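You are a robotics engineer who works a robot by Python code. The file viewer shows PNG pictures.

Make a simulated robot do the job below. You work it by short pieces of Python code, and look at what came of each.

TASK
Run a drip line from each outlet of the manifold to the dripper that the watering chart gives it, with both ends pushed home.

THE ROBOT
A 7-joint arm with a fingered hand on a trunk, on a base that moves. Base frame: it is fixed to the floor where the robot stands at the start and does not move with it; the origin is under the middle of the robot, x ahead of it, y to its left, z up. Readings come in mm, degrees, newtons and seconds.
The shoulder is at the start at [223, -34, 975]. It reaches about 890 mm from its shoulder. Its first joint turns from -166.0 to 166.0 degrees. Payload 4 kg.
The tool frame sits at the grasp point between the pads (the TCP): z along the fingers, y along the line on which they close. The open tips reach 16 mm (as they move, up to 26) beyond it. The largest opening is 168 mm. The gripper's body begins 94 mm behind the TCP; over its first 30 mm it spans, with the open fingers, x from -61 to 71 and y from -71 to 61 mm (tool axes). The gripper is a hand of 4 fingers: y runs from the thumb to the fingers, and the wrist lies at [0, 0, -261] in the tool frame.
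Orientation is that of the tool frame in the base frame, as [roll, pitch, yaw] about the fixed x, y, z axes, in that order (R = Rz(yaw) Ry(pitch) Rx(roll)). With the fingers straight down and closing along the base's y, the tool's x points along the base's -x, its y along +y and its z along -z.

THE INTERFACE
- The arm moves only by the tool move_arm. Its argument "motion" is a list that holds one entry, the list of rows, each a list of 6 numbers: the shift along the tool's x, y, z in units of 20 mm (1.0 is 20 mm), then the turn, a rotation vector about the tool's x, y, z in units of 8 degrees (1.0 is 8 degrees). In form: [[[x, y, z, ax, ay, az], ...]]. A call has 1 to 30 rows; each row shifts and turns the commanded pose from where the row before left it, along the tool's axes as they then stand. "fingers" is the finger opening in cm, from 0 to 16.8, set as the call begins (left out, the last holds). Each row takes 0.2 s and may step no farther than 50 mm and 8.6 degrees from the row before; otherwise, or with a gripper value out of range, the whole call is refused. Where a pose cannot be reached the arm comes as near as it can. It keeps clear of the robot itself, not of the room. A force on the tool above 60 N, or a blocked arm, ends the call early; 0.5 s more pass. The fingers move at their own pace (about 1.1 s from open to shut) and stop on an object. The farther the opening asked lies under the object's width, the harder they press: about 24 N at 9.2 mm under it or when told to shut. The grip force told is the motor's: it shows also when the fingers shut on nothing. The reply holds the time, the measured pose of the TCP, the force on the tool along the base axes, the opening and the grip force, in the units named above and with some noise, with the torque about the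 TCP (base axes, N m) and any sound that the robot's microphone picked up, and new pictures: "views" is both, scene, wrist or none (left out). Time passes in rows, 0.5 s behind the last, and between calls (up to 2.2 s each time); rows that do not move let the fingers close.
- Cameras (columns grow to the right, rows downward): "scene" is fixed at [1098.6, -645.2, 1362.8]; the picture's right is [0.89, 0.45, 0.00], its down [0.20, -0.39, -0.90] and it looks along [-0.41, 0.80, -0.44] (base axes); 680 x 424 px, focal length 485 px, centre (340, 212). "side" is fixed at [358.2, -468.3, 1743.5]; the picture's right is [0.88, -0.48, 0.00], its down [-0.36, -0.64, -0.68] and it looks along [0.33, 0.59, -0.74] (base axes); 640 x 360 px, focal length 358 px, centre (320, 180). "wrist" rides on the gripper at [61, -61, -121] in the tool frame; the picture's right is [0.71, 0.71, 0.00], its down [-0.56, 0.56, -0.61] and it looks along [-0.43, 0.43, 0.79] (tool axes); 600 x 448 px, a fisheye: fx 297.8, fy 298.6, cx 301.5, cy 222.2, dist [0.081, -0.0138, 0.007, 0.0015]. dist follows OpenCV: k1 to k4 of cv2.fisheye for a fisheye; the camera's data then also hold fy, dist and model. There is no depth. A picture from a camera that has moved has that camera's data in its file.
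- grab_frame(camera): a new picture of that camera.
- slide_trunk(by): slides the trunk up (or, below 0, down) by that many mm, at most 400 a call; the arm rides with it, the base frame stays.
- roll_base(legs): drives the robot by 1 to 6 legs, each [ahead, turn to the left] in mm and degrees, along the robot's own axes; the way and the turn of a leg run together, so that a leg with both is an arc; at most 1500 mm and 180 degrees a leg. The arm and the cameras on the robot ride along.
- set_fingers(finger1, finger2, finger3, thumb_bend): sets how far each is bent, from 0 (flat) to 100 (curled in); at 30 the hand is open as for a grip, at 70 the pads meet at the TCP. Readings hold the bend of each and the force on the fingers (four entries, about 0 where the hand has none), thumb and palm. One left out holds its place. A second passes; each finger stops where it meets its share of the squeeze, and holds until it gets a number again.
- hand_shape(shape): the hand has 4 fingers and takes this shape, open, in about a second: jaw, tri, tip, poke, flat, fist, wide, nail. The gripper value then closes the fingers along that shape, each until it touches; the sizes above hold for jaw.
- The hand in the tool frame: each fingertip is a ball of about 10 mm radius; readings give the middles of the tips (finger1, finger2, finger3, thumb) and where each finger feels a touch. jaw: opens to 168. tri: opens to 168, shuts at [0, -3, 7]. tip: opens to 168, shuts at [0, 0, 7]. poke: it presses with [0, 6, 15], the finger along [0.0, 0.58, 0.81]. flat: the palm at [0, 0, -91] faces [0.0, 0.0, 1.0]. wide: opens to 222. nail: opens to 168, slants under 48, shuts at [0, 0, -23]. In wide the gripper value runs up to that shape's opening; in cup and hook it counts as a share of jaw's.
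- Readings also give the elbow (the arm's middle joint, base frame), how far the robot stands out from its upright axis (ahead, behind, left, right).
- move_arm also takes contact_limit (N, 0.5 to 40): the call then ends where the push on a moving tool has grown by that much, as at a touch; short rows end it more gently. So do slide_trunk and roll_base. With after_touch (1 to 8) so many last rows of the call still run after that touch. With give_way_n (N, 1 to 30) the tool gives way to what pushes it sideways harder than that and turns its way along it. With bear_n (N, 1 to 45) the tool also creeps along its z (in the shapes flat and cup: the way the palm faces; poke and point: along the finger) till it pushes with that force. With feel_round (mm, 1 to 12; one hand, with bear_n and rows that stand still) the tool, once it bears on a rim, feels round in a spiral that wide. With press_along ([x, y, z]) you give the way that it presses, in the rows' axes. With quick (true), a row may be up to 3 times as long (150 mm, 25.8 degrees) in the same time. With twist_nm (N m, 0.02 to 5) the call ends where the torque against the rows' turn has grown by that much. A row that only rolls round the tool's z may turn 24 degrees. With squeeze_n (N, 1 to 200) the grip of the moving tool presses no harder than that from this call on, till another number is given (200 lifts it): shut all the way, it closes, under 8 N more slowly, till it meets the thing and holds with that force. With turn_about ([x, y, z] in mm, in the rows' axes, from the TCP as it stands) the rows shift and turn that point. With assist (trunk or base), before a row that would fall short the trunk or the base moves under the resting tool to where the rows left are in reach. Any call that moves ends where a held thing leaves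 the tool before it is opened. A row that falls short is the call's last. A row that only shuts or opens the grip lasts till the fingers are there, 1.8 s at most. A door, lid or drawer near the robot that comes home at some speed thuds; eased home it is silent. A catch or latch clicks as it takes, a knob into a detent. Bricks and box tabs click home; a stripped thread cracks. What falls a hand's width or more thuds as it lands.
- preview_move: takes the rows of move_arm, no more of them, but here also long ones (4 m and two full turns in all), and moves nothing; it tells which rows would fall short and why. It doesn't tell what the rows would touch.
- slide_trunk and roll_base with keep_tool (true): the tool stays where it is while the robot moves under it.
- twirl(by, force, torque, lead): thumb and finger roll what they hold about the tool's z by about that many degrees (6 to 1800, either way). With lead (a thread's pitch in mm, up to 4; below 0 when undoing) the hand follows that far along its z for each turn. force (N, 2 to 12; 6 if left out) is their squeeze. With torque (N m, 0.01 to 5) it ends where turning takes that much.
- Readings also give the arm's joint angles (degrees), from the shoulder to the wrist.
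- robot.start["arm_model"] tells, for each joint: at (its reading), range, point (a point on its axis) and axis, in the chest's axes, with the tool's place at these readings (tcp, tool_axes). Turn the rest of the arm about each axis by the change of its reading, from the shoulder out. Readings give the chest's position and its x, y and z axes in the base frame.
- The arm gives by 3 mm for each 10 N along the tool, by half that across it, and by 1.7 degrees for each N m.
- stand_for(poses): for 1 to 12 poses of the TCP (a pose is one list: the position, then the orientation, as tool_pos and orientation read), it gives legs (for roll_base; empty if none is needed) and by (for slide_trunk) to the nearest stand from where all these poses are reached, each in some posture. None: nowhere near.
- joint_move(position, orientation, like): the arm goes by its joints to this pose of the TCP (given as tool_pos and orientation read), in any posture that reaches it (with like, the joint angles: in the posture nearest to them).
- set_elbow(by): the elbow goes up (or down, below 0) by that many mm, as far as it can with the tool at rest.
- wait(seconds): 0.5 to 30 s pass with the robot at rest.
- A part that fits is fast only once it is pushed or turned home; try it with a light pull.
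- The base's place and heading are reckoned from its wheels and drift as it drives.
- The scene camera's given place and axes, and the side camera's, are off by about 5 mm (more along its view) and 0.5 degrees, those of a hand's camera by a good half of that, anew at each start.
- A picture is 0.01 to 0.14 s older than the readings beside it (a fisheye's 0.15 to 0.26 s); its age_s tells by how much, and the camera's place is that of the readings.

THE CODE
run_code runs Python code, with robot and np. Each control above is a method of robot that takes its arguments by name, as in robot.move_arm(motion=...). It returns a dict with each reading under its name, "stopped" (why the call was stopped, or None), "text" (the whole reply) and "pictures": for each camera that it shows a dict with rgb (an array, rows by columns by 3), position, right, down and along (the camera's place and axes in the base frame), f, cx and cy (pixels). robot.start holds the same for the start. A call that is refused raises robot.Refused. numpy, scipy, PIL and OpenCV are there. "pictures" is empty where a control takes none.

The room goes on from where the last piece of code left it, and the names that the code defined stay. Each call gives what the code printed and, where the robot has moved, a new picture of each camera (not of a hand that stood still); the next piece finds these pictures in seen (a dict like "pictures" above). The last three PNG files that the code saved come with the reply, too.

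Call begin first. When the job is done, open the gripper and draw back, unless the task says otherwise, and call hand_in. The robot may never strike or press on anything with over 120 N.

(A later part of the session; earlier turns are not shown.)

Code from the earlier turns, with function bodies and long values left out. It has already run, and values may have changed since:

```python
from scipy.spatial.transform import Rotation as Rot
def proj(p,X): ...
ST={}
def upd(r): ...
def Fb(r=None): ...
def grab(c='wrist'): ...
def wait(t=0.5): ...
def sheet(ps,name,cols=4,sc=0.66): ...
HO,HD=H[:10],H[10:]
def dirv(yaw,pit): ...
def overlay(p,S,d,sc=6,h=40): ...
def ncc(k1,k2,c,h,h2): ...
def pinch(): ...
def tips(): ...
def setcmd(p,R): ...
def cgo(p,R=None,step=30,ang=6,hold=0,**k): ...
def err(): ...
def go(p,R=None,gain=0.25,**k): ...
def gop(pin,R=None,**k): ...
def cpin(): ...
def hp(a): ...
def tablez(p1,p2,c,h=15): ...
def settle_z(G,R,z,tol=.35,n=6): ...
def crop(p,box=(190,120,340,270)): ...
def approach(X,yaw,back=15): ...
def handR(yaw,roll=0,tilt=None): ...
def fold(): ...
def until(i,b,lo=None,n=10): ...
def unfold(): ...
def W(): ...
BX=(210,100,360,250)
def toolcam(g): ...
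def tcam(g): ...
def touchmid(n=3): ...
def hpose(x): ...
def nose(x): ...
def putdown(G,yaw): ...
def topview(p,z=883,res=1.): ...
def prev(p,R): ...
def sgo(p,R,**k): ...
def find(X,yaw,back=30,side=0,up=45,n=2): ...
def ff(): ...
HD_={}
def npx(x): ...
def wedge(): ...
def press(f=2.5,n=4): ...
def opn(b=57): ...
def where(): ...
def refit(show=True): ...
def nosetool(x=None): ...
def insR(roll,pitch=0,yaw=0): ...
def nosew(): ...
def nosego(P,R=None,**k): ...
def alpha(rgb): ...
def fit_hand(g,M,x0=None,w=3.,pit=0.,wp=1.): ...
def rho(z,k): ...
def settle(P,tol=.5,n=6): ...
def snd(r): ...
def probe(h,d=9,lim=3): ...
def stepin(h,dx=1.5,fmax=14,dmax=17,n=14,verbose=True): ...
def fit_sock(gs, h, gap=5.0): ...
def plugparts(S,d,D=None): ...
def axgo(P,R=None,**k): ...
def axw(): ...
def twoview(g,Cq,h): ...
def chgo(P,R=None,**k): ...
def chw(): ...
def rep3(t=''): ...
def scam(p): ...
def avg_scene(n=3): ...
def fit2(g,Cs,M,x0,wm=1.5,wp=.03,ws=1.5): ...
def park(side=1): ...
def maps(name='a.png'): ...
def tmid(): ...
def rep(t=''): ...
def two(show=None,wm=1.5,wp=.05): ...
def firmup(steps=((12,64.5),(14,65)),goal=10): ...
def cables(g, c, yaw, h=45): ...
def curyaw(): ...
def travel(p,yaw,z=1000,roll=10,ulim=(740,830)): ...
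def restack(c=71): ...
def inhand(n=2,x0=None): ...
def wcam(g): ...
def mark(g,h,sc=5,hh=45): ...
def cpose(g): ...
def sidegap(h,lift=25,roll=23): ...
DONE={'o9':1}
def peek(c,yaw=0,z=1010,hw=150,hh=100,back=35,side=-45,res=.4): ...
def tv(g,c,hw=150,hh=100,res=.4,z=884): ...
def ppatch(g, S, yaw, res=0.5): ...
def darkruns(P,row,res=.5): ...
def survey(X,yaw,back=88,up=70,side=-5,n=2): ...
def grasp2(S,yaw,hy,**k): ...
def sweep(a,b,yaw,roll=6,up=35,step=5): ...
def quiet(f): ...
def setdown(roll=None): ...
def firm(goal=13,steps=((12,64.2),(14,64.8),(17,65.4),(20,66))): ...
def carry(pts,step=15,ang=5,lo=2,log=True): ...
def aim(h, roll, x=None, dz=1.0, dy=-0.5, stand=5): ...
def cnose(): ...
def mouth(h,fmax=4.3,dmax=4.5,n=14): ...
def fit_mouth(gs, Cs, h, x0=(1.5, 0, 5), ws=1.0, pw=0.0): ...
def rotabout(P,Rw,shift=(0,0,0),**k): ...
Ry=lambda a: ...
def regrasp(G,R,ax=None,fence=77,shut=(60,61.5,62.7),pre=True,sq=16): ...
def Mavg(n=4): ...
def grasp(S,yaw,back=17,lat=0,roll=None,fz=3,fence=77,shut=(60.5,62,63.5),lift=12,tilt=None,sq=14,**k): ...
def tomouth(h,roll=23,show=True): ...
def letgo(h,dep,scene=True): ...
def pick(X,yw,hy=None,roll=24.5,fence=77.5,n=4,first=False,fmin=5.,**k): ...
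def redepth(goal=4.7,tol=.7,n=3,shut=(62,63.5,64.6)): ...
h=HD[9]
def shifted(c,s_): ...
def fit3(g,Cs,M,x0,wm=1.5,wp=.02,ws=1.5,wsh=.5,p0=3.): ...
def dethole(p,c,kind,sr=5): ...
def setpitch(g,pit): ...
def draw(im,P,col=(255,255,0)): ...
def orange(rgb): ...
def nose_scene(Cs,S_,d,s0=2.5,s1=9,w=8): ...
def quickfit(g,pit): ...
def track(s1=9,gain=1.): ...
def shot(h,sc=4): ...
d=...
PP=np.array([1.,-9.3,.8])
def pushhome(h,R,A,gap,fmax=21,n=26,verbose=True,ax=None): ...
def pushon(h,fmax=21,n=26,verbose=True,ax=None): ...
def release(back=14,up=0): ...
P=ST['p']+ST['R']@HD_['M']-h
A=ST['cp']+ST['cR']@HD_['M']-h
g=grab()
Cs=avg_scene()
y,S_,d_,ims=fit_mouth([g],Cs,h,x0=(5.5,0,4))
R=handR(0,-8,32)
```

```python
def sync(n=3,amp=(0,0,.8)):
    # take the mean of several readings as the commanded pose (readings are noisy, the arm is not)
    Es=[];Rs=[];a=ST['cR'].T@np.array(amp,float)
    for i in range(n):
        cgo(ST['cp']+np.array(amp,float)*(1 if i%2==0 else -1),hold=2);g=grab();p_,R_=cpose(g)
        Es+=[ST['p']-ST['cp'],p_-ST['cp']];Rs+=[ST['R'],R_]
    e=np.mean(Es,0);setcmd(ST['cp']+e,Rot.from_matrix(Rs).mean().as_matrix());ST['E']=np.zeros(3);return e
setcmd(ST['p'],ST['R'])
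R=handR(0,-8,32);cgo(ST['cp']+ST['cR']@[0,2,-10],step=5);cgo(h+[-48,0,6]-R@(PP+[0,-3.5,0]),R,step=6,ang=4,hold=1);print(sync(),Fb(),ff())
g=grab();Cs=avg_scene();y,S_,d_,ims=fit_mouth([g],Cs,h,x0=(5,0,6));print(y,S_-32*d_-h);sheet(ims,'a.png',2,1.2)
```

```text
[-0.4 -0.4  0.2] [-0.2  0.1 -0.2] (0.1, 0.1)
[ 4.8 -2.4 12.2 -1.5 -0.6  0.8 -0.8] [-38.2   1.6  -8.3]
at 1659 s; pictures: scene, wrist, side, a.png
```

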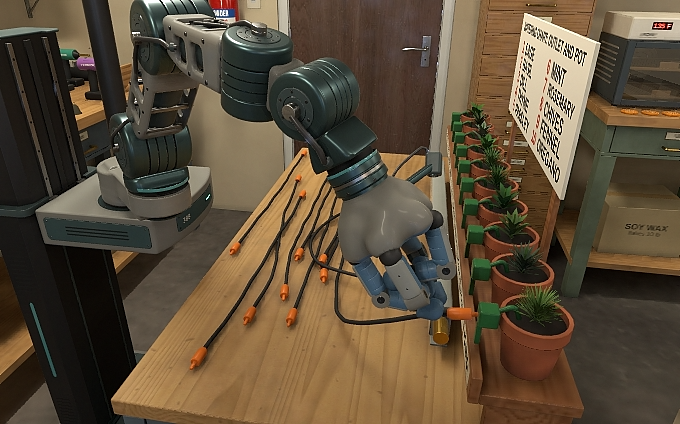

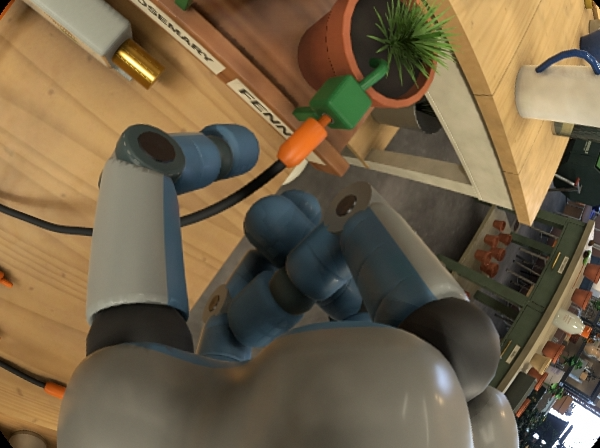

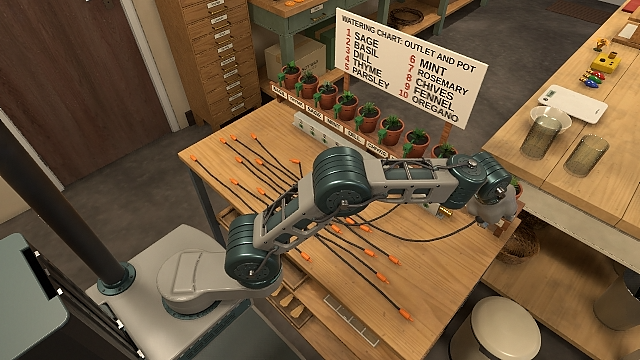

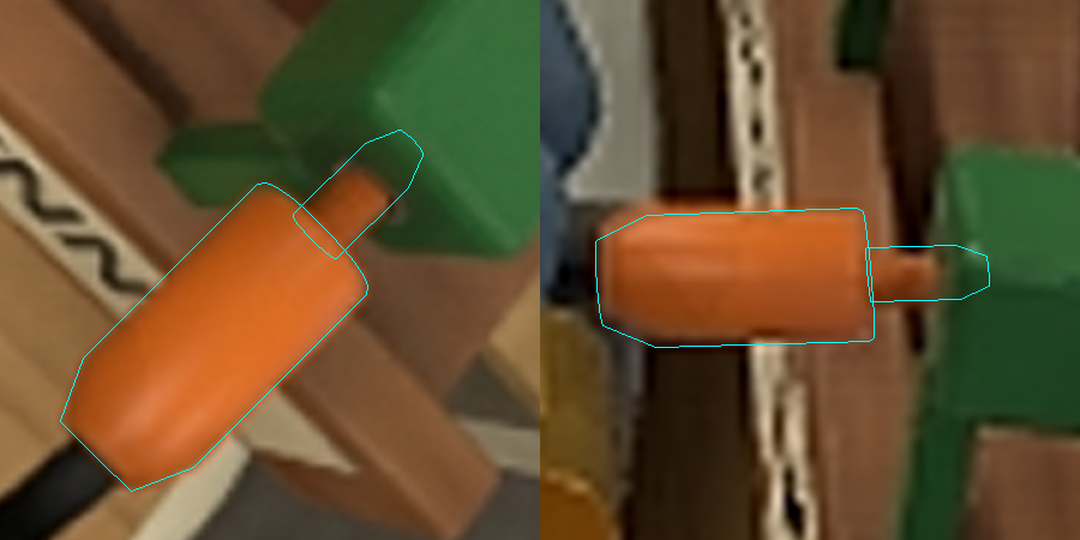

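```python
def taper(h,y,S_,d_,roll,A=(0,0),tilt=None):
    R=handR(y[1]*.5,roll,(32+max(y[2],0)*.5) if tilt is None else tilt);E=ST['E'];A=np.r_[0,A]
    G=S_-32.5*d_+A-E
    upd(robot.set_fingers(finger3=77.5,thumb_bend=57))
    cgo(G-1.5*d_-R@(PP+[0,-3.5,0]),R,step=5,ang=4,squeeze_n=16);cgo(G-R@PP,R,step=3,hold=1)
    for b in (63,65,66.5,67.5): upd(robot.set_fingers(thumb_bend=b))
    wait(.5);print('  gripped',Fb(),ff(),ST['r']['touch'][2:])
    if min(ff())<2: 
        cgo(ST['cp']+2*d_,hold=2);print('  on',Fb(),ff(),ST['r']['touch'][2:])
    L=np.linalg.norm(S_-32.5*d_-h);T=h+[-L+1,0,0]+A-E
    R2=handR(0,roll,32 if tilt is None else tilt);cgo(T-R2@PP,R2,step=2.5,ang=2,hold=2);print('  level',Fb(),ff(),ST['r']['touch'][2:])
    return min(ff())>3
if taper(h,y,S_,d_,-8,A=(0,1.)): L=pushon(h)
g=grab();Cs=avg_scene();y,S_,d_,ims=fit_mouth([g],Cs,h,x0=(11,0,0));print(y);sheet(ims,'a.png',2,1.2)
```

```text
gripped [0.7 0.  0.2] (2.2, 1.8) [[7.3, -6.4, -2.8], [5.9, -14.2, 0.2]]
  on [-1.6 -0.4  0.5] (2.5, 2.6) [[6.4, -6.6, -3.2], [6.4, -14.1, 0.4]]
  level [-0.8  0.2 -2.7] (1.5, 2.3) [[5.7, -6.7, -3.1], [6.0, -14.4, 2.5]]
[ 5.7 -1.2 -3.5  0.3  1.1 -0.1 -1.9]
at 1669 s; pictures: scene, wrist, side, a.png
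```

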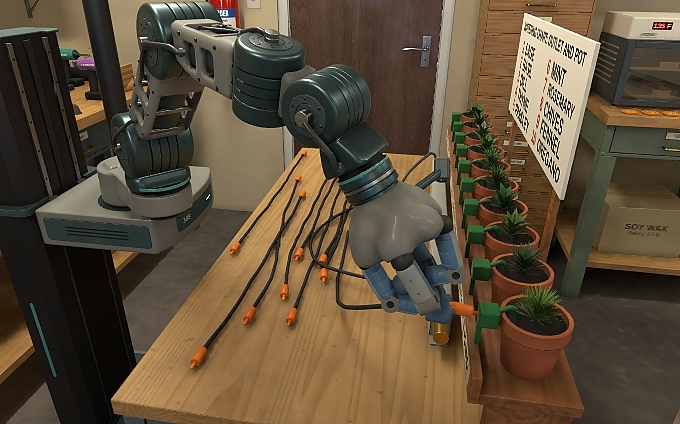

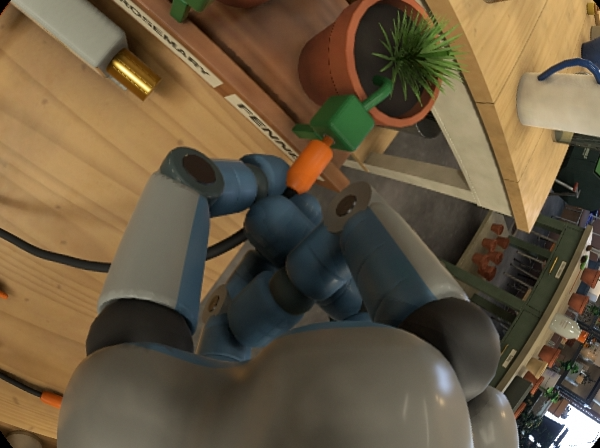

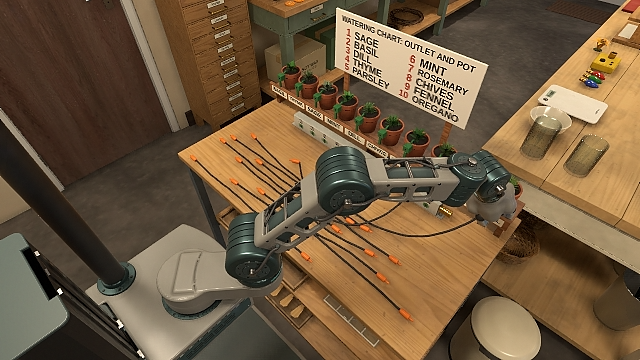

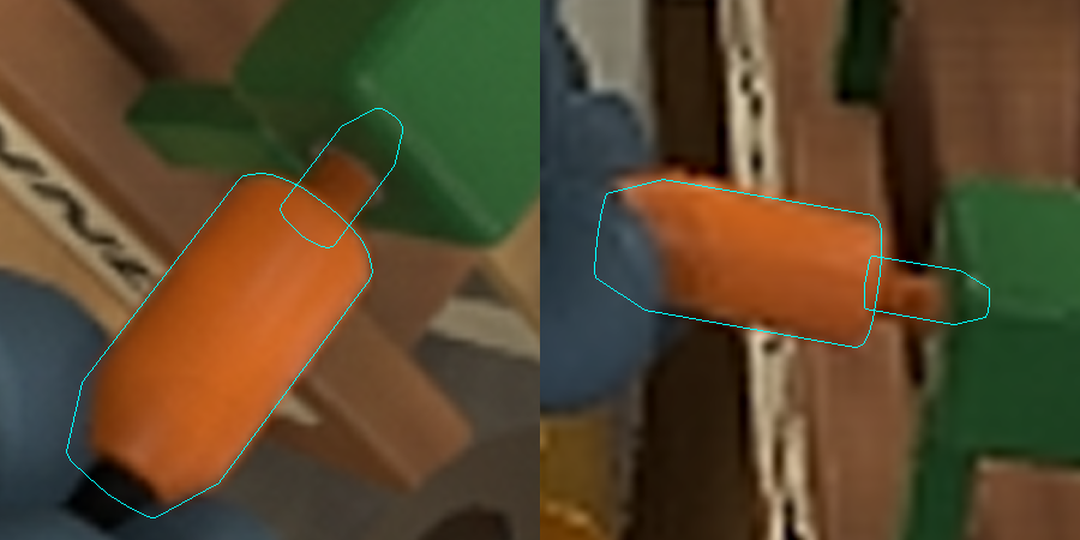

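```python
cgo(ST['cp']+[.5,0,-5],step=2,hold=2);print(Fb(),ff(),ST['r']['touch'][2:]);upd(robot.set_fingers(thumb_bend=68.3));wait(.5);print(Fb(),ff(),ST['r']['touch'][2:],tips()[2:])
ims=[];L=pushon(h,fmax=19,n=16)
g=grab();Cs=avg_scene();y,S_,d_,ims=fit_mouth([g],Cs,h,x0=(11,0,0));print(y,ST['r']['touch'][2:]);sheet(ims,'a.png',2,1.2)
```

```text
[-1.3  0.3 -0.3] (1.7, 1.1) [[6.5, -7.2, -2.2], [6.3, -15.0, 0.1]]
[-1.   0.1 -0.6] (2.8, 1.9) [[5.9, -6.4, -2.0], [5.5, -13.9, -0.3]] [[  3.8   0.2  -3.8]
 [  0.2 -14.6   8.3]]
   [-37.1  -1.   -3.2] F [-4.7 -0.2 -0.9] (3.2, 2.5) []
   [-36.6  -1.6  -4. ] F [-6.1  0.  -0.9] (2.8, 2.7) []
   [-34.5  -3.1  -3.6] F [-8.2  0.  -0.7] (3.1, 3.2) []
   [-32.9  -3.3  -4.2] F [-9.1 -0.  -1.2] (4.0, 3.7) []
   [-31.   -2.3  -4.3] F [-10.3  -0.5  -2.3] (7.7, 7.1) []
   [-30.5  -3.8  -5.5] F [-13.   -1.2  -2.7] (9.2, 7.9) []
   [-25.7  -3.6  -6.4] F [-10.2  -0.7  -3.5] (2.5, 6.0) []
   [-25.6  -3.4  -6.8] F [-11.2   1.3  -4.9] (3.9, 8.5) []
   [-22.8  -3.6  -7.8] F [-12.6   0.9  -5.7] (5.3, 8.6) []
   [-18.8  -2.7  -7. ] F [-11.2  -0.5  -3.7] (5.7, 7.2) []
   [-15.4  -2.   -7.6] F [-8.6 -0.4 -2.2] (6.3, 8.0) []
   [-14.4  -3.5  -6.7] F [-10.2   0.9  -3.2] (7.4, 13.9) []
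   [-14.2  -3.   -7. ] F [-15.2   1.5  -4.5] (8.4, 17.9) []
   [-13.7  -2.8  -7.4] F [-16.6  -0.1  -2.1] (9.4, 20.0) []
   [-13.6  -2.7  -7.7] F [-17.    1.5  -0.4] (9.1, 19.6) []
   [-13.5  -3.   -7.6] F [-20.    2.9  -1.9] (8.2, 21.8) []
  end: at [-13.7  -2.9  -7.4] F [-17.2   1.4  -2.2] steps 16 from -37.1
[ 21.2  -9.5 -12.5   0.    1.1   2.5   2.2] [[-1.4, -5.9, -9.2], [4.2, -16.6, 8.3]]
at 1685 s; pictures: scene, wrist, side, a.png
```

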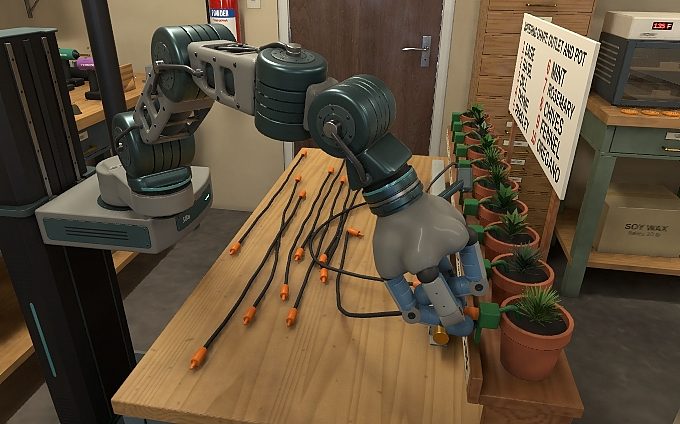

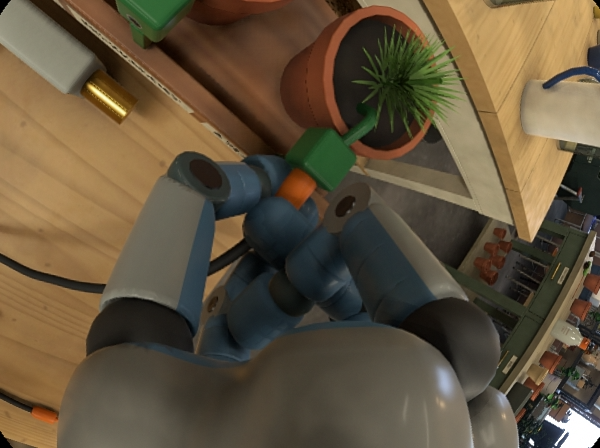

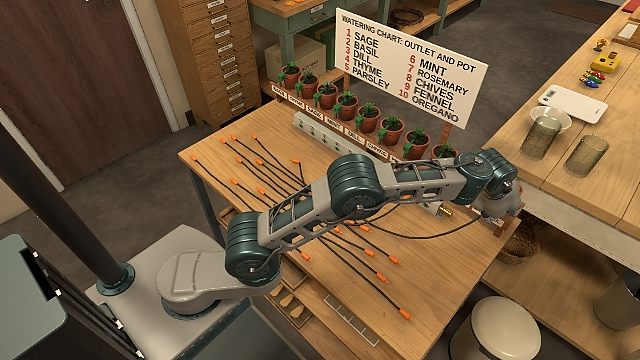

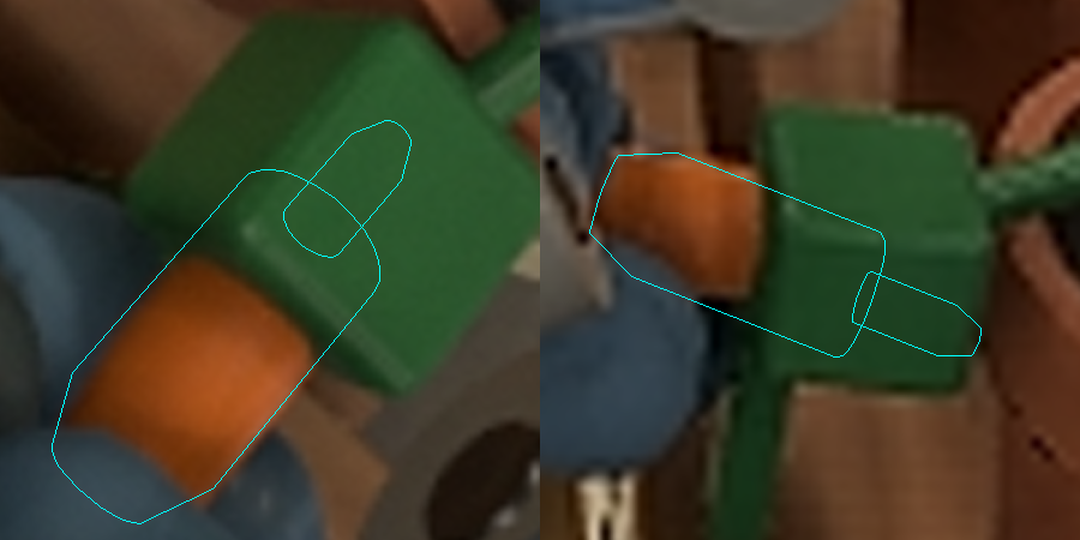

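```python
cgo(ST['cp']+[-8,0,0],step=3,hold=1);print(Fb());opn(56);print(Fb(),ff());cgo(ST['cp']+[-2,-2.5,0],hold=1);print(Fb(),ff())
cgo(ST['cp']+[-6,0,16],step=4);cgo(h+[-42,0,10]-ST['cR']@(PP+[0,-3.5,0]),step=6,hold=1);print(sync(),Fb(),ff())
g=grab();Cs=avg_scene();y,S_,d_,ims=fit_mouth([g],Cs,h,x0=(10.5,0,2));print(y);sheet(ims,'a.png',2,1.4)
```

```text
[-6.4 -1.  -1.7]
[-3.7 -1.1 -0.3] (3.9, 0.0)
[-0.6 -0.7  0.4] (3.4, 0.0)
STOPPED stopped in row 4: the held thing left the tool; the commanded pose is now the measured one
[ 0.2 -1.4  1. ] [-0.1  0.3 -0.1] (0.0, 0.0)
[13.1 -2.8  2.6 -0.9 -0.5  0.2 -0.5]
at 1693 s; pictures: scene, wrist, side, a.png
```

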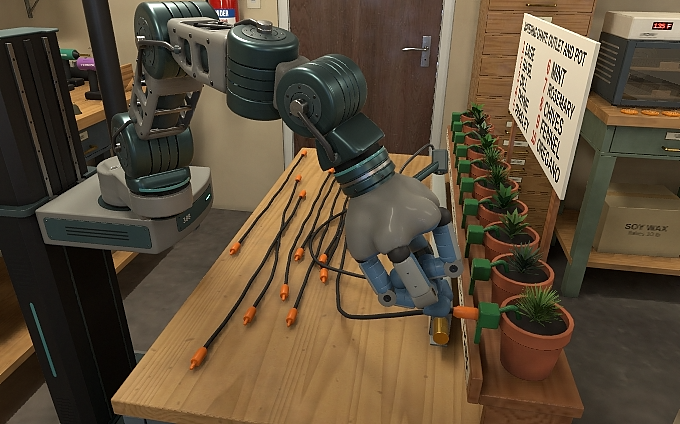

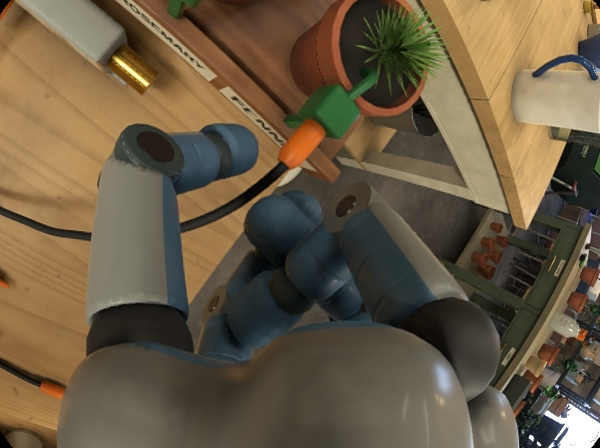

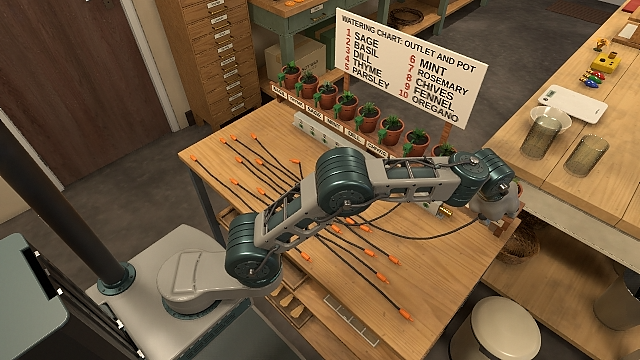

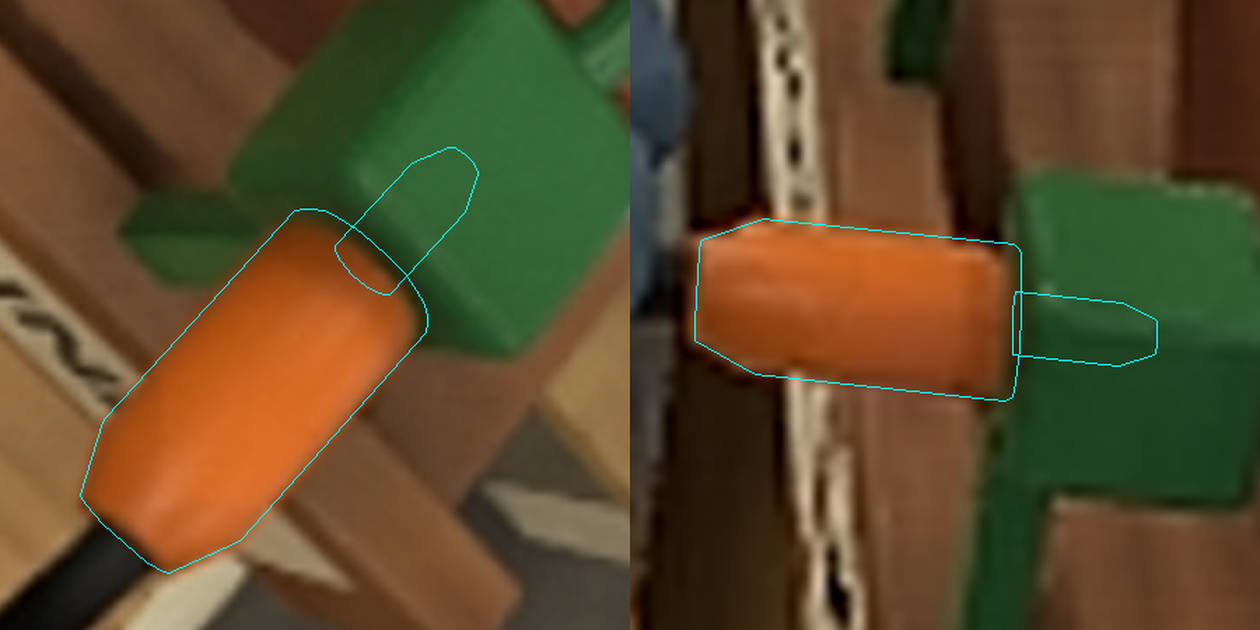

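```python
PP=np.array([0.,-9.7,3.5])
def pushon(h,fmax=20,n=24,verbose=True,stop=-28.5):
    c=ST['cp'].copy();c0=c.copy();wig=[(0,1),(1,0),(0,-1),(-1,0)];log=[]
    for i in range(n):
        F=Fb();c[0]+=np.clip((fmax+F[0])*.33,-1,2.5);w=np.array(wig[i%4])*1.1*(F[0]<-8)
        if len(log)>=2: c[1:]=np.clip(c[1:]+np.clip(np.mean([l[1:3] for l in log[-2:]],0)*.15,-.3,.3),c0[1:]-1.5,c0[1:]+1.5)
        r=cgo(c+np.r_[0,w],hold=2);F=Fb();P=ST['p']+ST['R']@PP-h;log.append(np.r_[F,P])
        if verbose: print('  ',P,'F',F,ff(),tmid(),snd(r))
        if min(ff())<1.5 or r['stopped']: print('  lost the plug');break
        if P[0]>stop: print('  travel guard');break
        L=np.array(log)
        if len(L)>=6 and L[-5:,0].max()<-fmax+2.5: break
    L=np.array(log);ST['L']=L;print('  end: at',L[-4:,3:6].mean(0),'F',L[-4:,:3].mean(0),'steps',len(L),'from',L[0,3].round(1),'touch',ST['r']['touch'][2:],ff());return L
y[0]=12;S_=h.copy();d_=dirv(y[1],y[2]);
if taper(h,y,S_,d_,-8,A=(0.5,.3)): L=pushon(h)
g=grab();Cs=avg_scene();sheet([overlay(wcam(g),h,dirv(0,0),5,45),overlay(scam(Cs),h,dirv(0,0),9,25)],'a.png',2,1.2)
```

```text
gripped [-2.8 -1.3 -0.3] (5.3, 5.6) [[6.7, -4.8, 3.6], [5.1, -11.9, 4.7]]
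  level [-4.7  0.5 -0.1] (4.7, 6.6) [[6.8, -4.9, 3.0], [5.3, -11.5, 4.8]]
   [-32.2  -0.1  -0.1] F [-8.1  0.7 -0.3] (4.3, 8.0) [ 4.5 -8.8  6. ] []
   [-32.1  -0.2  -1.6] F [-11.5   0.7  -1.2] (6.0, 8.3) [ 5.  -9.6  4.2] []
   [-31.6  -0.2  -2.2] F [-14.4   1.    0.1] (7.3, 11.9) [ 4.2 -9.   4. ] []
   [-31.5  -0.5  -2.3] F [-16.7   2.3  -0.6] (8.0, 13.4) [ 4.3 -9.7  4.2] []
   [-29.2  -1.   -1.9] F [-17.8   1.4  -2.7] (5.8, 12.0) [  4.2 -10.6   2.5] []
   [-29.8   0.6  -1.7] F [-17.1  -0.6  -2.1] (10.3, 14.9) [  4.4 -10.1   4.7] []
   [-28.8  -1.2  -3.5] F [-20.4   0.8   0.3] (9.5, 14.5) [  4.  -11.2   4. ] []
   [-28.9  -1.3  -3.3] F [-18.4   1.9  -1.4] (8.9, 15.0) [  4.6 -10.8   4.5] []
   [-28.8  -1.2  -3.2] F [-20.    0.1  -2.1] (9.1, 15.3) [  4.  -10.6   4.7] []
   [-28.8  -1.1  -3.4] F [-18.9  -0.6  -0.2] (10.0, 14.7) [ 5.2 -9.8  4.7] []
   [-28.8  -1.1  -3.7] F [-20.1  -0.    0.3] (10.1, 13.9) [  4.2 -10.3   4.4] []
  end: at [-28.8  -1.2  -3.4] F [-19.3   0.3  -0.8] steps 11 from -32.2 touch [[4.8, -5.8, 1.5], [3.5, -14.9, 7.3]] (10.1, 13.9)
at 1711 s; pictures: scene, wrist, side, a.png
```

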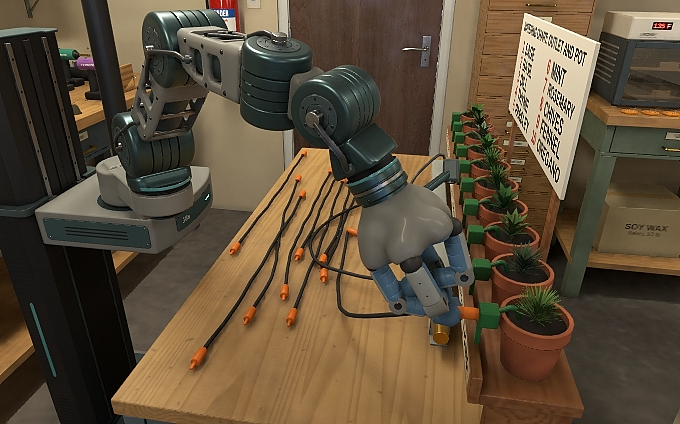

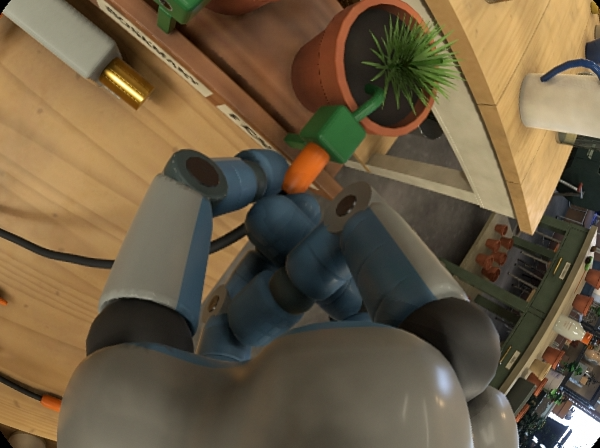

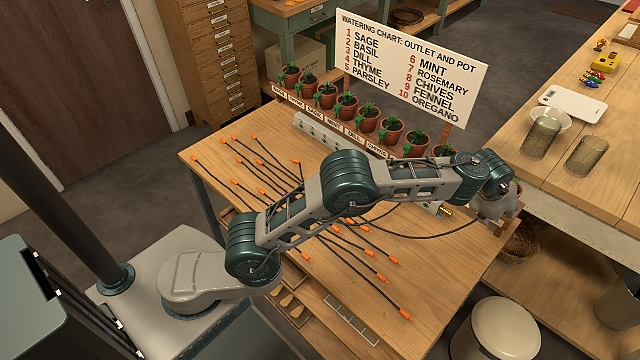

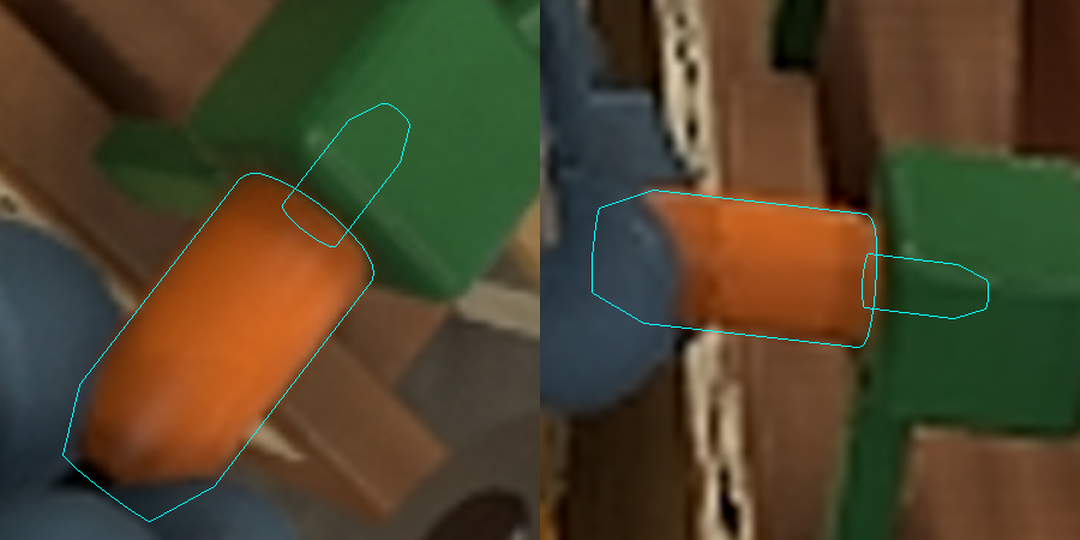

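```python
def release():
    F=Fb();cgo(ST['cp']+[F[0]*.42,0,0],step=4,hold=1);opn(57);cgo(ST['cp']+ST['cR']@[0,2,0]+[-2,0,0])
    r=cgo(ST['cp']+[-3,0,0]+ST['cR']@[0,0,-24],step=8)
    if r['stopped']: setcmd(ST['p'],ST['R'])
release();DONE['d10']=1
go(ST['cp']+[-40,0,30]);travel(np.array([760,-200]),0,z=1090,roll=5);park(1);Cs,Ss=maps()
```

```text
Traceback (most recent call last):
  File "code130", line 6, in <module>
    go(ST['cp']+[-40,0,30]);travel(np.array([760,-200]),0,z=1090,roll=5);park(1);Cs,Ss=maps()
                            ~~~~~~^^^^^^^^^^^^^^^^^^^^^^^^^^^^^^^^^^^^^^
  File "code66", line 5, in travel
    sgo([c[0],c[1],z],handR(y0,roll))
    ~~~^^^^^^^^^^^^^^^^^^^^^^^^^^^^^^
  File "code43", line 8, in sgo
    if not t.startswith('every row'): raise Exception('reach: '+t)
                                      ^^^^^^^^^^^^^^^^^^^^^^^^^^^^
Exception: reach: would fall short: row 2 (row 2: the arm can't take that pose from this posture; short by 6.0 mm and 4.0 degrees; no clear posture reaches the last pose from here; it does with the base 100.0 mm ahead and 0.0 to the left; it does with the tool turned by [4.0, -14.0, -1.0] degrees about the base axes; with assist the robot looks for a place from which the rows are in reach)
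at 1717 s; pictures: scene, wrist, side
```

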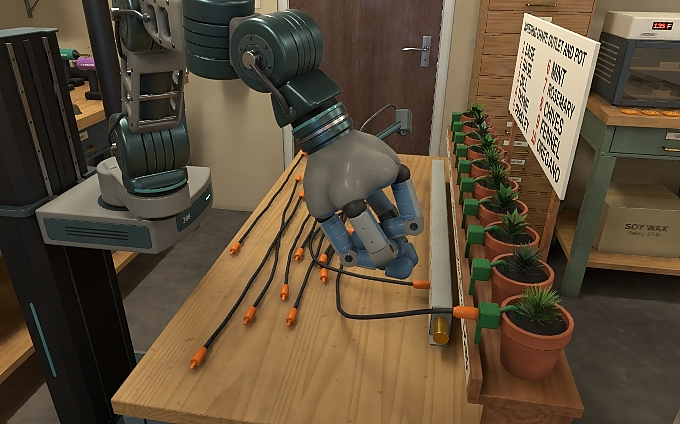

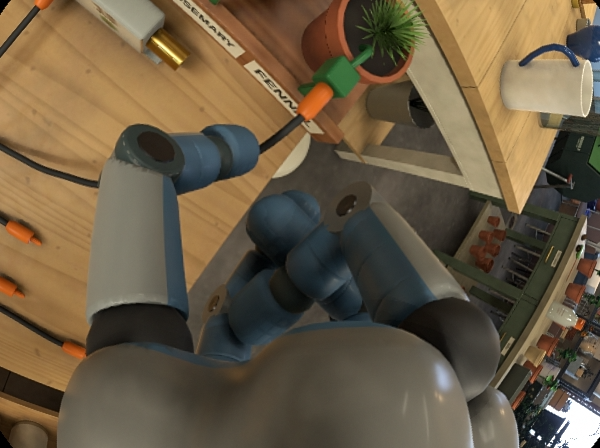

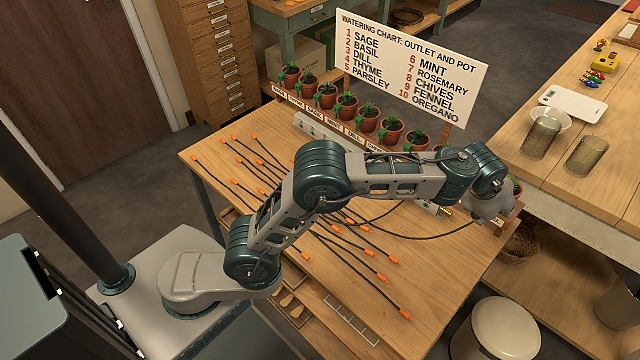

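```python
sgo([780,-380,1075],handR(0,0));park(1);Cs,Ss=maps()
```

```text
at 1724 s; pictures: scene, wrist, side, a.png
```

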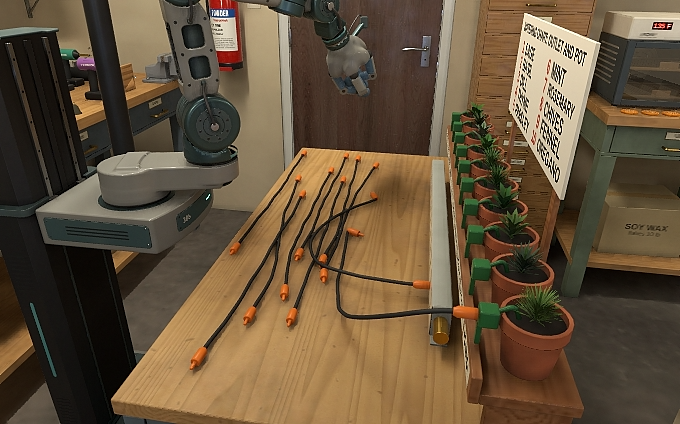

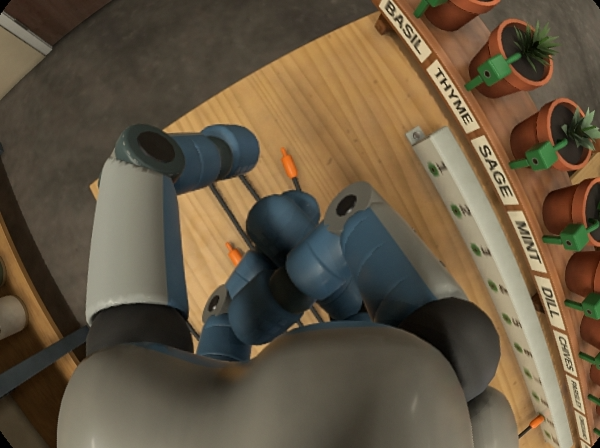

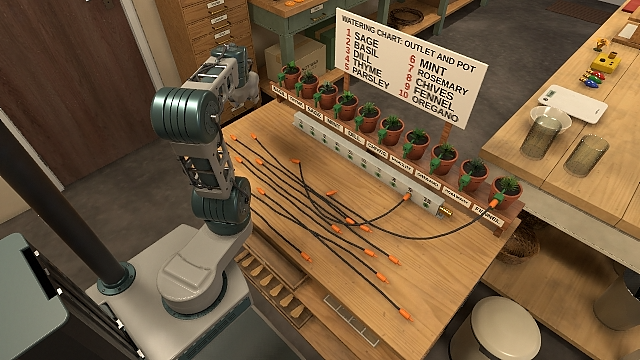

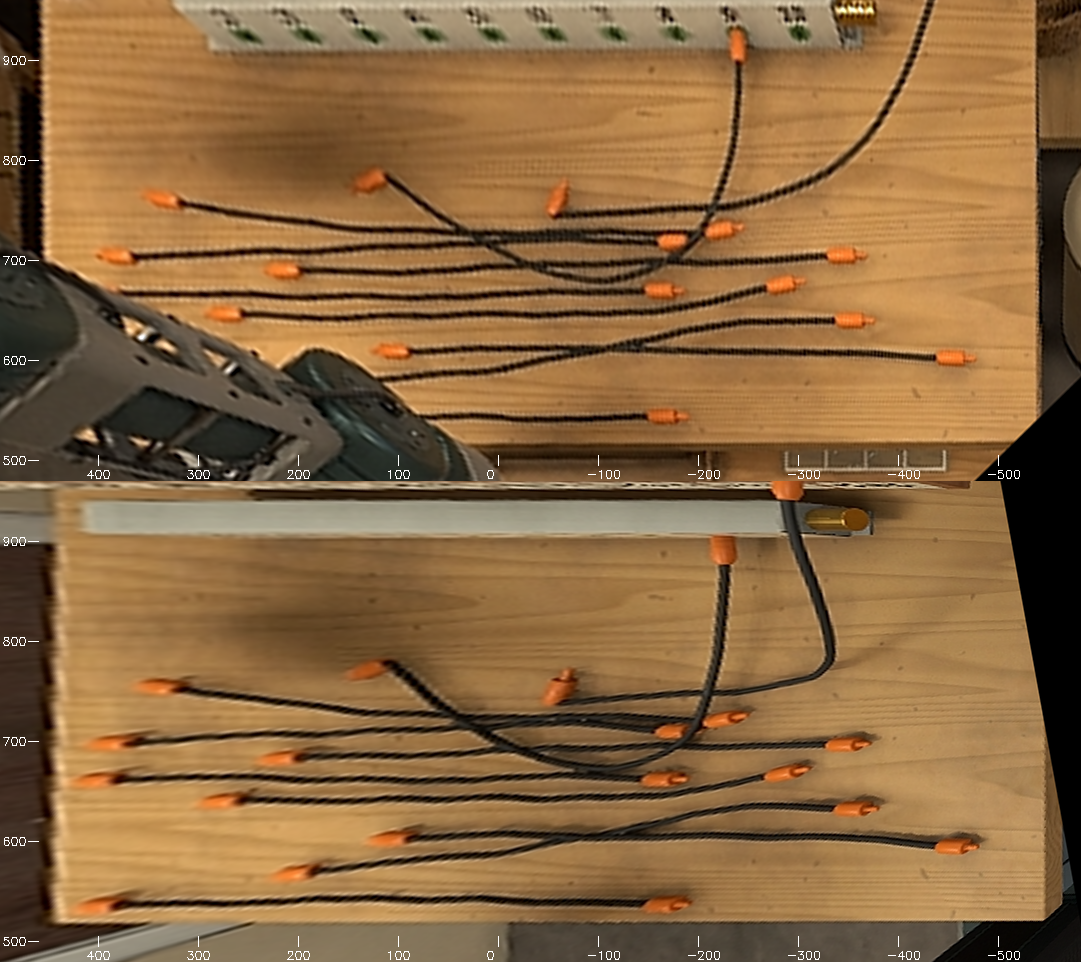

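```python
h=HO[8];R=handR(0,12,37);ax=np.array([.5,-13,2.3])
travel(np.array([840,h[1]]),0,z=1000,roll=12)
cgo(h+[-32,0,22]-R@(ax+[0,-2.5,0]),R,step=15,hold=1);print(sync());g=grab();y,S_,d_,ims=fit_mouth([g],None,h,x0=(12,0,1),pw=2);print(y)
def latoff(g,h,y):
    # sideways offset of the plug's true place from where the readings put it, from the picture shift of the fit
    c=wcam(g);a=proj(c,h);e=proj(c,h+[0,1,0])-a;return float(y[3:5]@e/(e@e))
print(latoff(g,h,y))
regrasp(h+[-19,.3,0],R,ax=ax,fence=77.5,shut=(60,62,63.5,64.8),pre=False,sq=15);print(Mavg(3),ff(),Fb())
```

```text
[0.6 1.2 1.4]
[11.7 -0.  -0.  -0.9 -0.4]
0.5689490293274575
at [-0.3 -0.4  0. ] (0.8, 0.1) [ 2.2 -0.4 -3.3]
60 F [-0.1 -0.6 -0. ] [87.0, 77.0, 60.0] ff [0. 0. 0.] tips [[-0.2, -16.6, -25.0], [3.3, -0.1, -3.9], [0.0, -31.3, 6.6]] touch [None, None, None]
62 F [-0.   0.3  0.4] [87.0, 77.0, 62.0] ff [0.1 6.1 6.9] tips [[-0.2, -16.6, -25.0], [3.8, 0.6, -4.0], [0.1, -26.2, 6.6]] touch [None, [1.4, -7.5, -4.7], [2.3, -20.4, 4.8]]
63.5 F [-0.4  1.9  0.5] [87.0, 77.0, 62.0] ff [0.  2.6 3.2] tips [[-0.2, -16.6, -25.0], [3.0, -0.3, -4.1], [-0.1, -27.3, 7.4]] touch [None, [-0.6, -6.8, -6.9], [2.3, -20.2, 4.8]]
64.8 F [-0.8  1.9  0.1] [87.0, 77.0, 63.0] ff [0.1 3.7 4.7] tips [[-0.2, -16.6, -25.0], [3.0, -0.3, -4.1], [0.6, -26.5, 8.2]] touch [None, [-0.8, -7.6, -6.6], [1.9, -20.1, 5.3]]
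shut F [ 0.3  2.  -0.1] [87.0, 77.0, 63.0] ff [0.  4.8 5.7] tips [[-0.2, -16.6, -25.0], [3.0, -0.3, -4.1], [0.3, -25.9, 7.4]] touch [None, [0.6, -7.3, -4.7], [1.8, -19.8, 5.3]]
[  1.   -7.3  -3.5   1.7 -18.5   6.8] (10.5, 12.2) [-1.8  2.4 -0.3]
at 1744 s; pictures: scene, wrist, side
```

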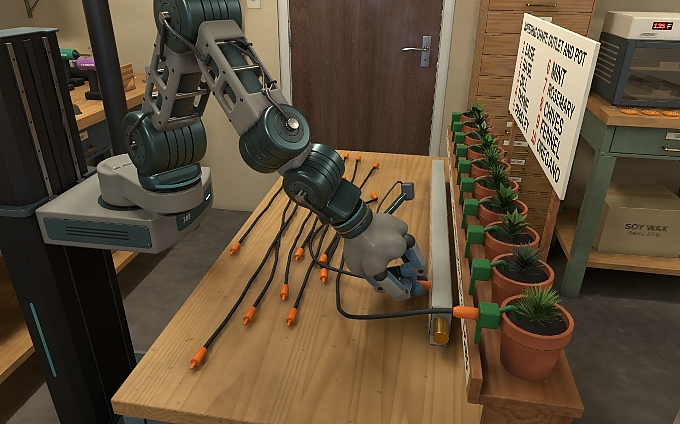

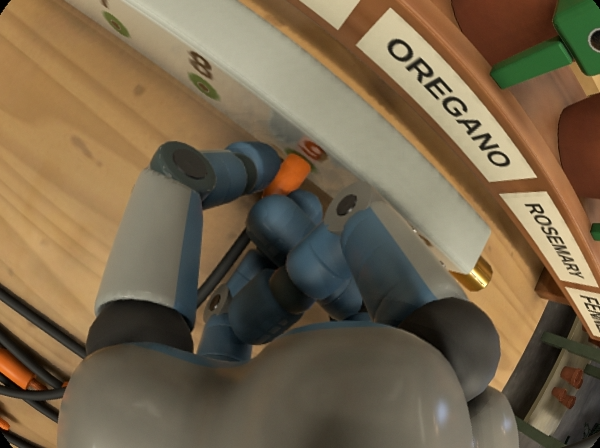

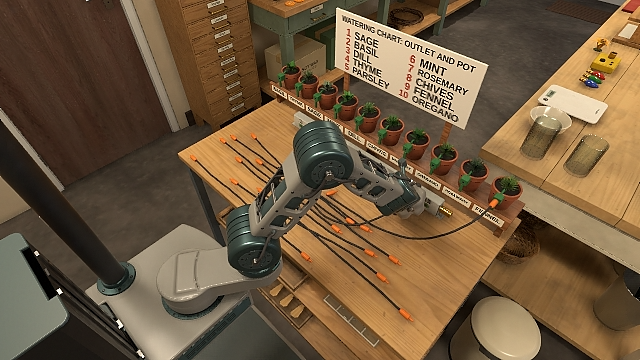

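```python
c=ST['cp']+[0,1,0];wig=[(0,1),(1,0),(0,-1),(-1,0)];ims=[]
for i in range(14):
    F=Fb();c[0]-=np.clip((9-F[0])*.33,-1,2.);w=np.array(wig[i%4])*.7*(F[0]>4);c[1:]+=np.clip(F[1:]*.1,-.2,.2)
    r=cgo(c+np.r_[0,w],hold=2);P=ST['p']+ST['R']@ax-h;print(P,Fb(),ff(),tmid(),snd(r))
    if i%3==2: ims.append(crop(grab(),BX))
    if P[0]<-33 or min(ff())<3: break
ims.append(crop(grab(),BX));sheet(ims,'a.png',len(ims),1.7)
```

```text
[-20.6  -0.1  -1. ] [ 2.7  1.  -0. ] (7.3, 7.3) [  0.5 -12.9  -0.6] []
[-20.1   1.3  -0.7] [4.9 0.3 0.2] (12.8, 12.8) [  1.5 -13.    1.4] []
[-20.4   1.6  -0.6] [ 8.6  0.7 -0.1] (12.3, 12.1) [  0.9 -12.8   1.4] []
[-20.5   1.4  -0.5] [8.5 1.4 0.7] (11.8, 12.2) [  1.2 -13.4   1.2] []
[-20.5   1.3  -0.6] [ 8.7  1.1 -0. ] (11.8, 12.3) [  1.9 -12.8   1.9] []
[-21.3   0.9  -0.6] [ 8.8  0.8 -0.5] (12.1, 12.1) [  0.9 -13.4   0.8] []
[-21.4   0.7  -1.1] [8.6 0.7 0.7] (11.8, 12.0) [  1.  -12.7   1.3] []
[-21.6   0.9  -0.8] [9.  0.5 0.1] (11.7, 12.0) [  1.1 -13.1   1.2] []
[-22.7   1.7  -0.2] [8.5 0.4 0.4] (12.1, 11.9) [  1.  -12.5   1.1] []
[-22.3   1.8  -1.8] [ 9.  -0.4  0.8] (12.3, 11.2) [  1.1 -13.3   1.6] []
[-22.3   1.8  -1.8] [ 9.1 -0.9  0.1] (12.4, 11.1) [  1.6 -13.4   1.3] []
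[-22.4   1.3  -1.6] [8.4 0.8 0.5] (11.9, 11.7) [  1.6 -12.6   1.4] []
[-22.    0.9  -0.3] [7.4 0.1 0. ] (12.0, 12.0) [  1.6 -13.2   1.4] []
[-22.1   1.1  -0.5] [8.9 0.  0. ] (12.1, 11.5) [  1.6 -12.9   1.4] []
at 1755 s; pictures: scene, wrist, side, a.png
```

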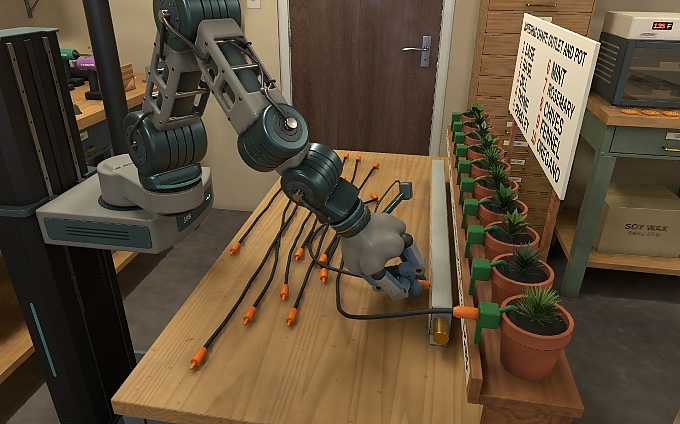

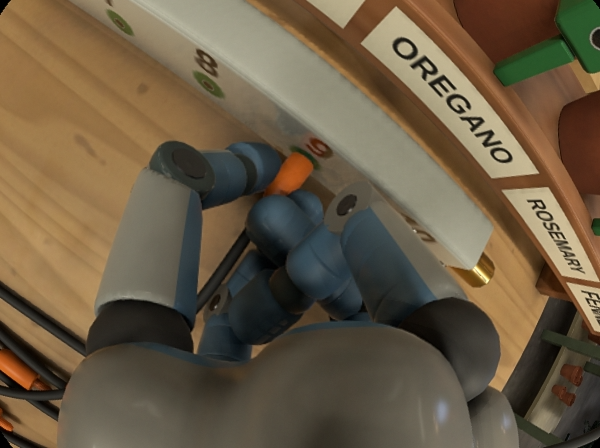

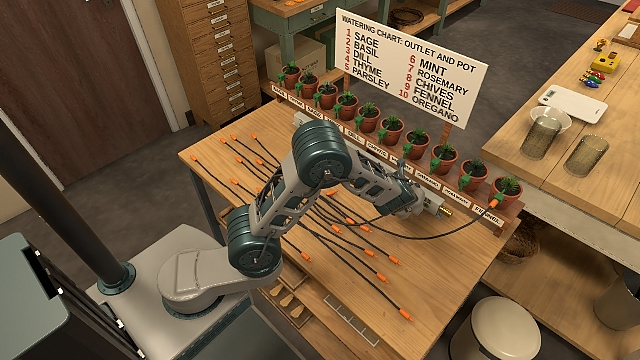

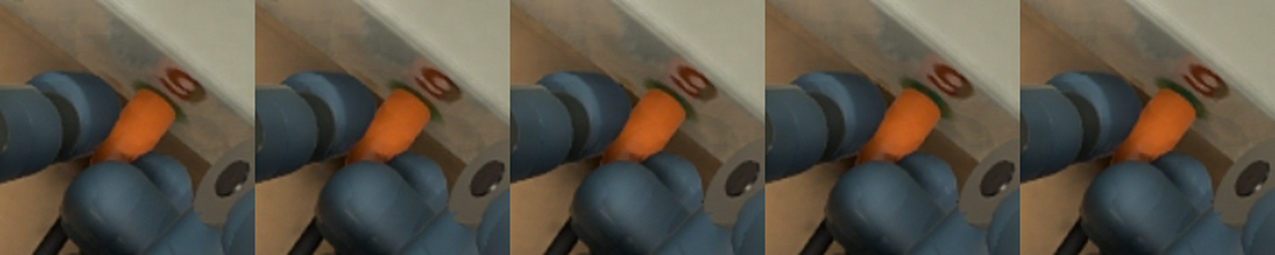

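```python
ims=[]
for i in range(14):
    F=Fb();c[0]-=np.clip((12-F[0])*.33,-1,2.);w=np.array(wig[i%4])*.9*(F[0]>4);c[1:]+=np.clip(F[1:]*.1,-.2,.2)
    r=cgo(c+np.r_[0,w],hold=2);P=ST['p']+ST['R']@ax-h;print(P,Fb(),ff(),tmid(),snd(r))
    if i%3==2: ims.append(crop(grab(),BX))
    if P[0]<-34 or min(ff())<3: break
ims.append(crop(grab(),BX));sheet(ims,'a.png',len(ims),1.7)
```

```text
[-24.2   1.6   0.1] [8.9 0.3 0.1] (12.0, 11.8) [  1.8 -13.1   1.9] []
[-24.8   1.2  -0.9] [ 9.1 -0.2  0.4] (12.1, 11.6) [  1.9 -12.8   1.5] []
[-27.1   0.9  -0.3] [3.9 0.2 0.2] (12.5, 11.8) [  1.2 -12.8   1.8] []
[-31.8  -0.3  -0.8] [ 0.6  0.5 -0.2] (12.8, 12.0) [  1.4 -13.    1.2] []
[-33.3   0.3  -0.9] [ 0.1 -0.1  0. ] (12.8, 12.0) [  1.5 -13.4   1.6] []
[-34.8   1.3  -1.4] [ 0.5 -0.1  0.2] (12.8, 12.0) [  1.5 -13.    1.1] []
at 1759 s; pictures: scene, wrist, side, a.png
```

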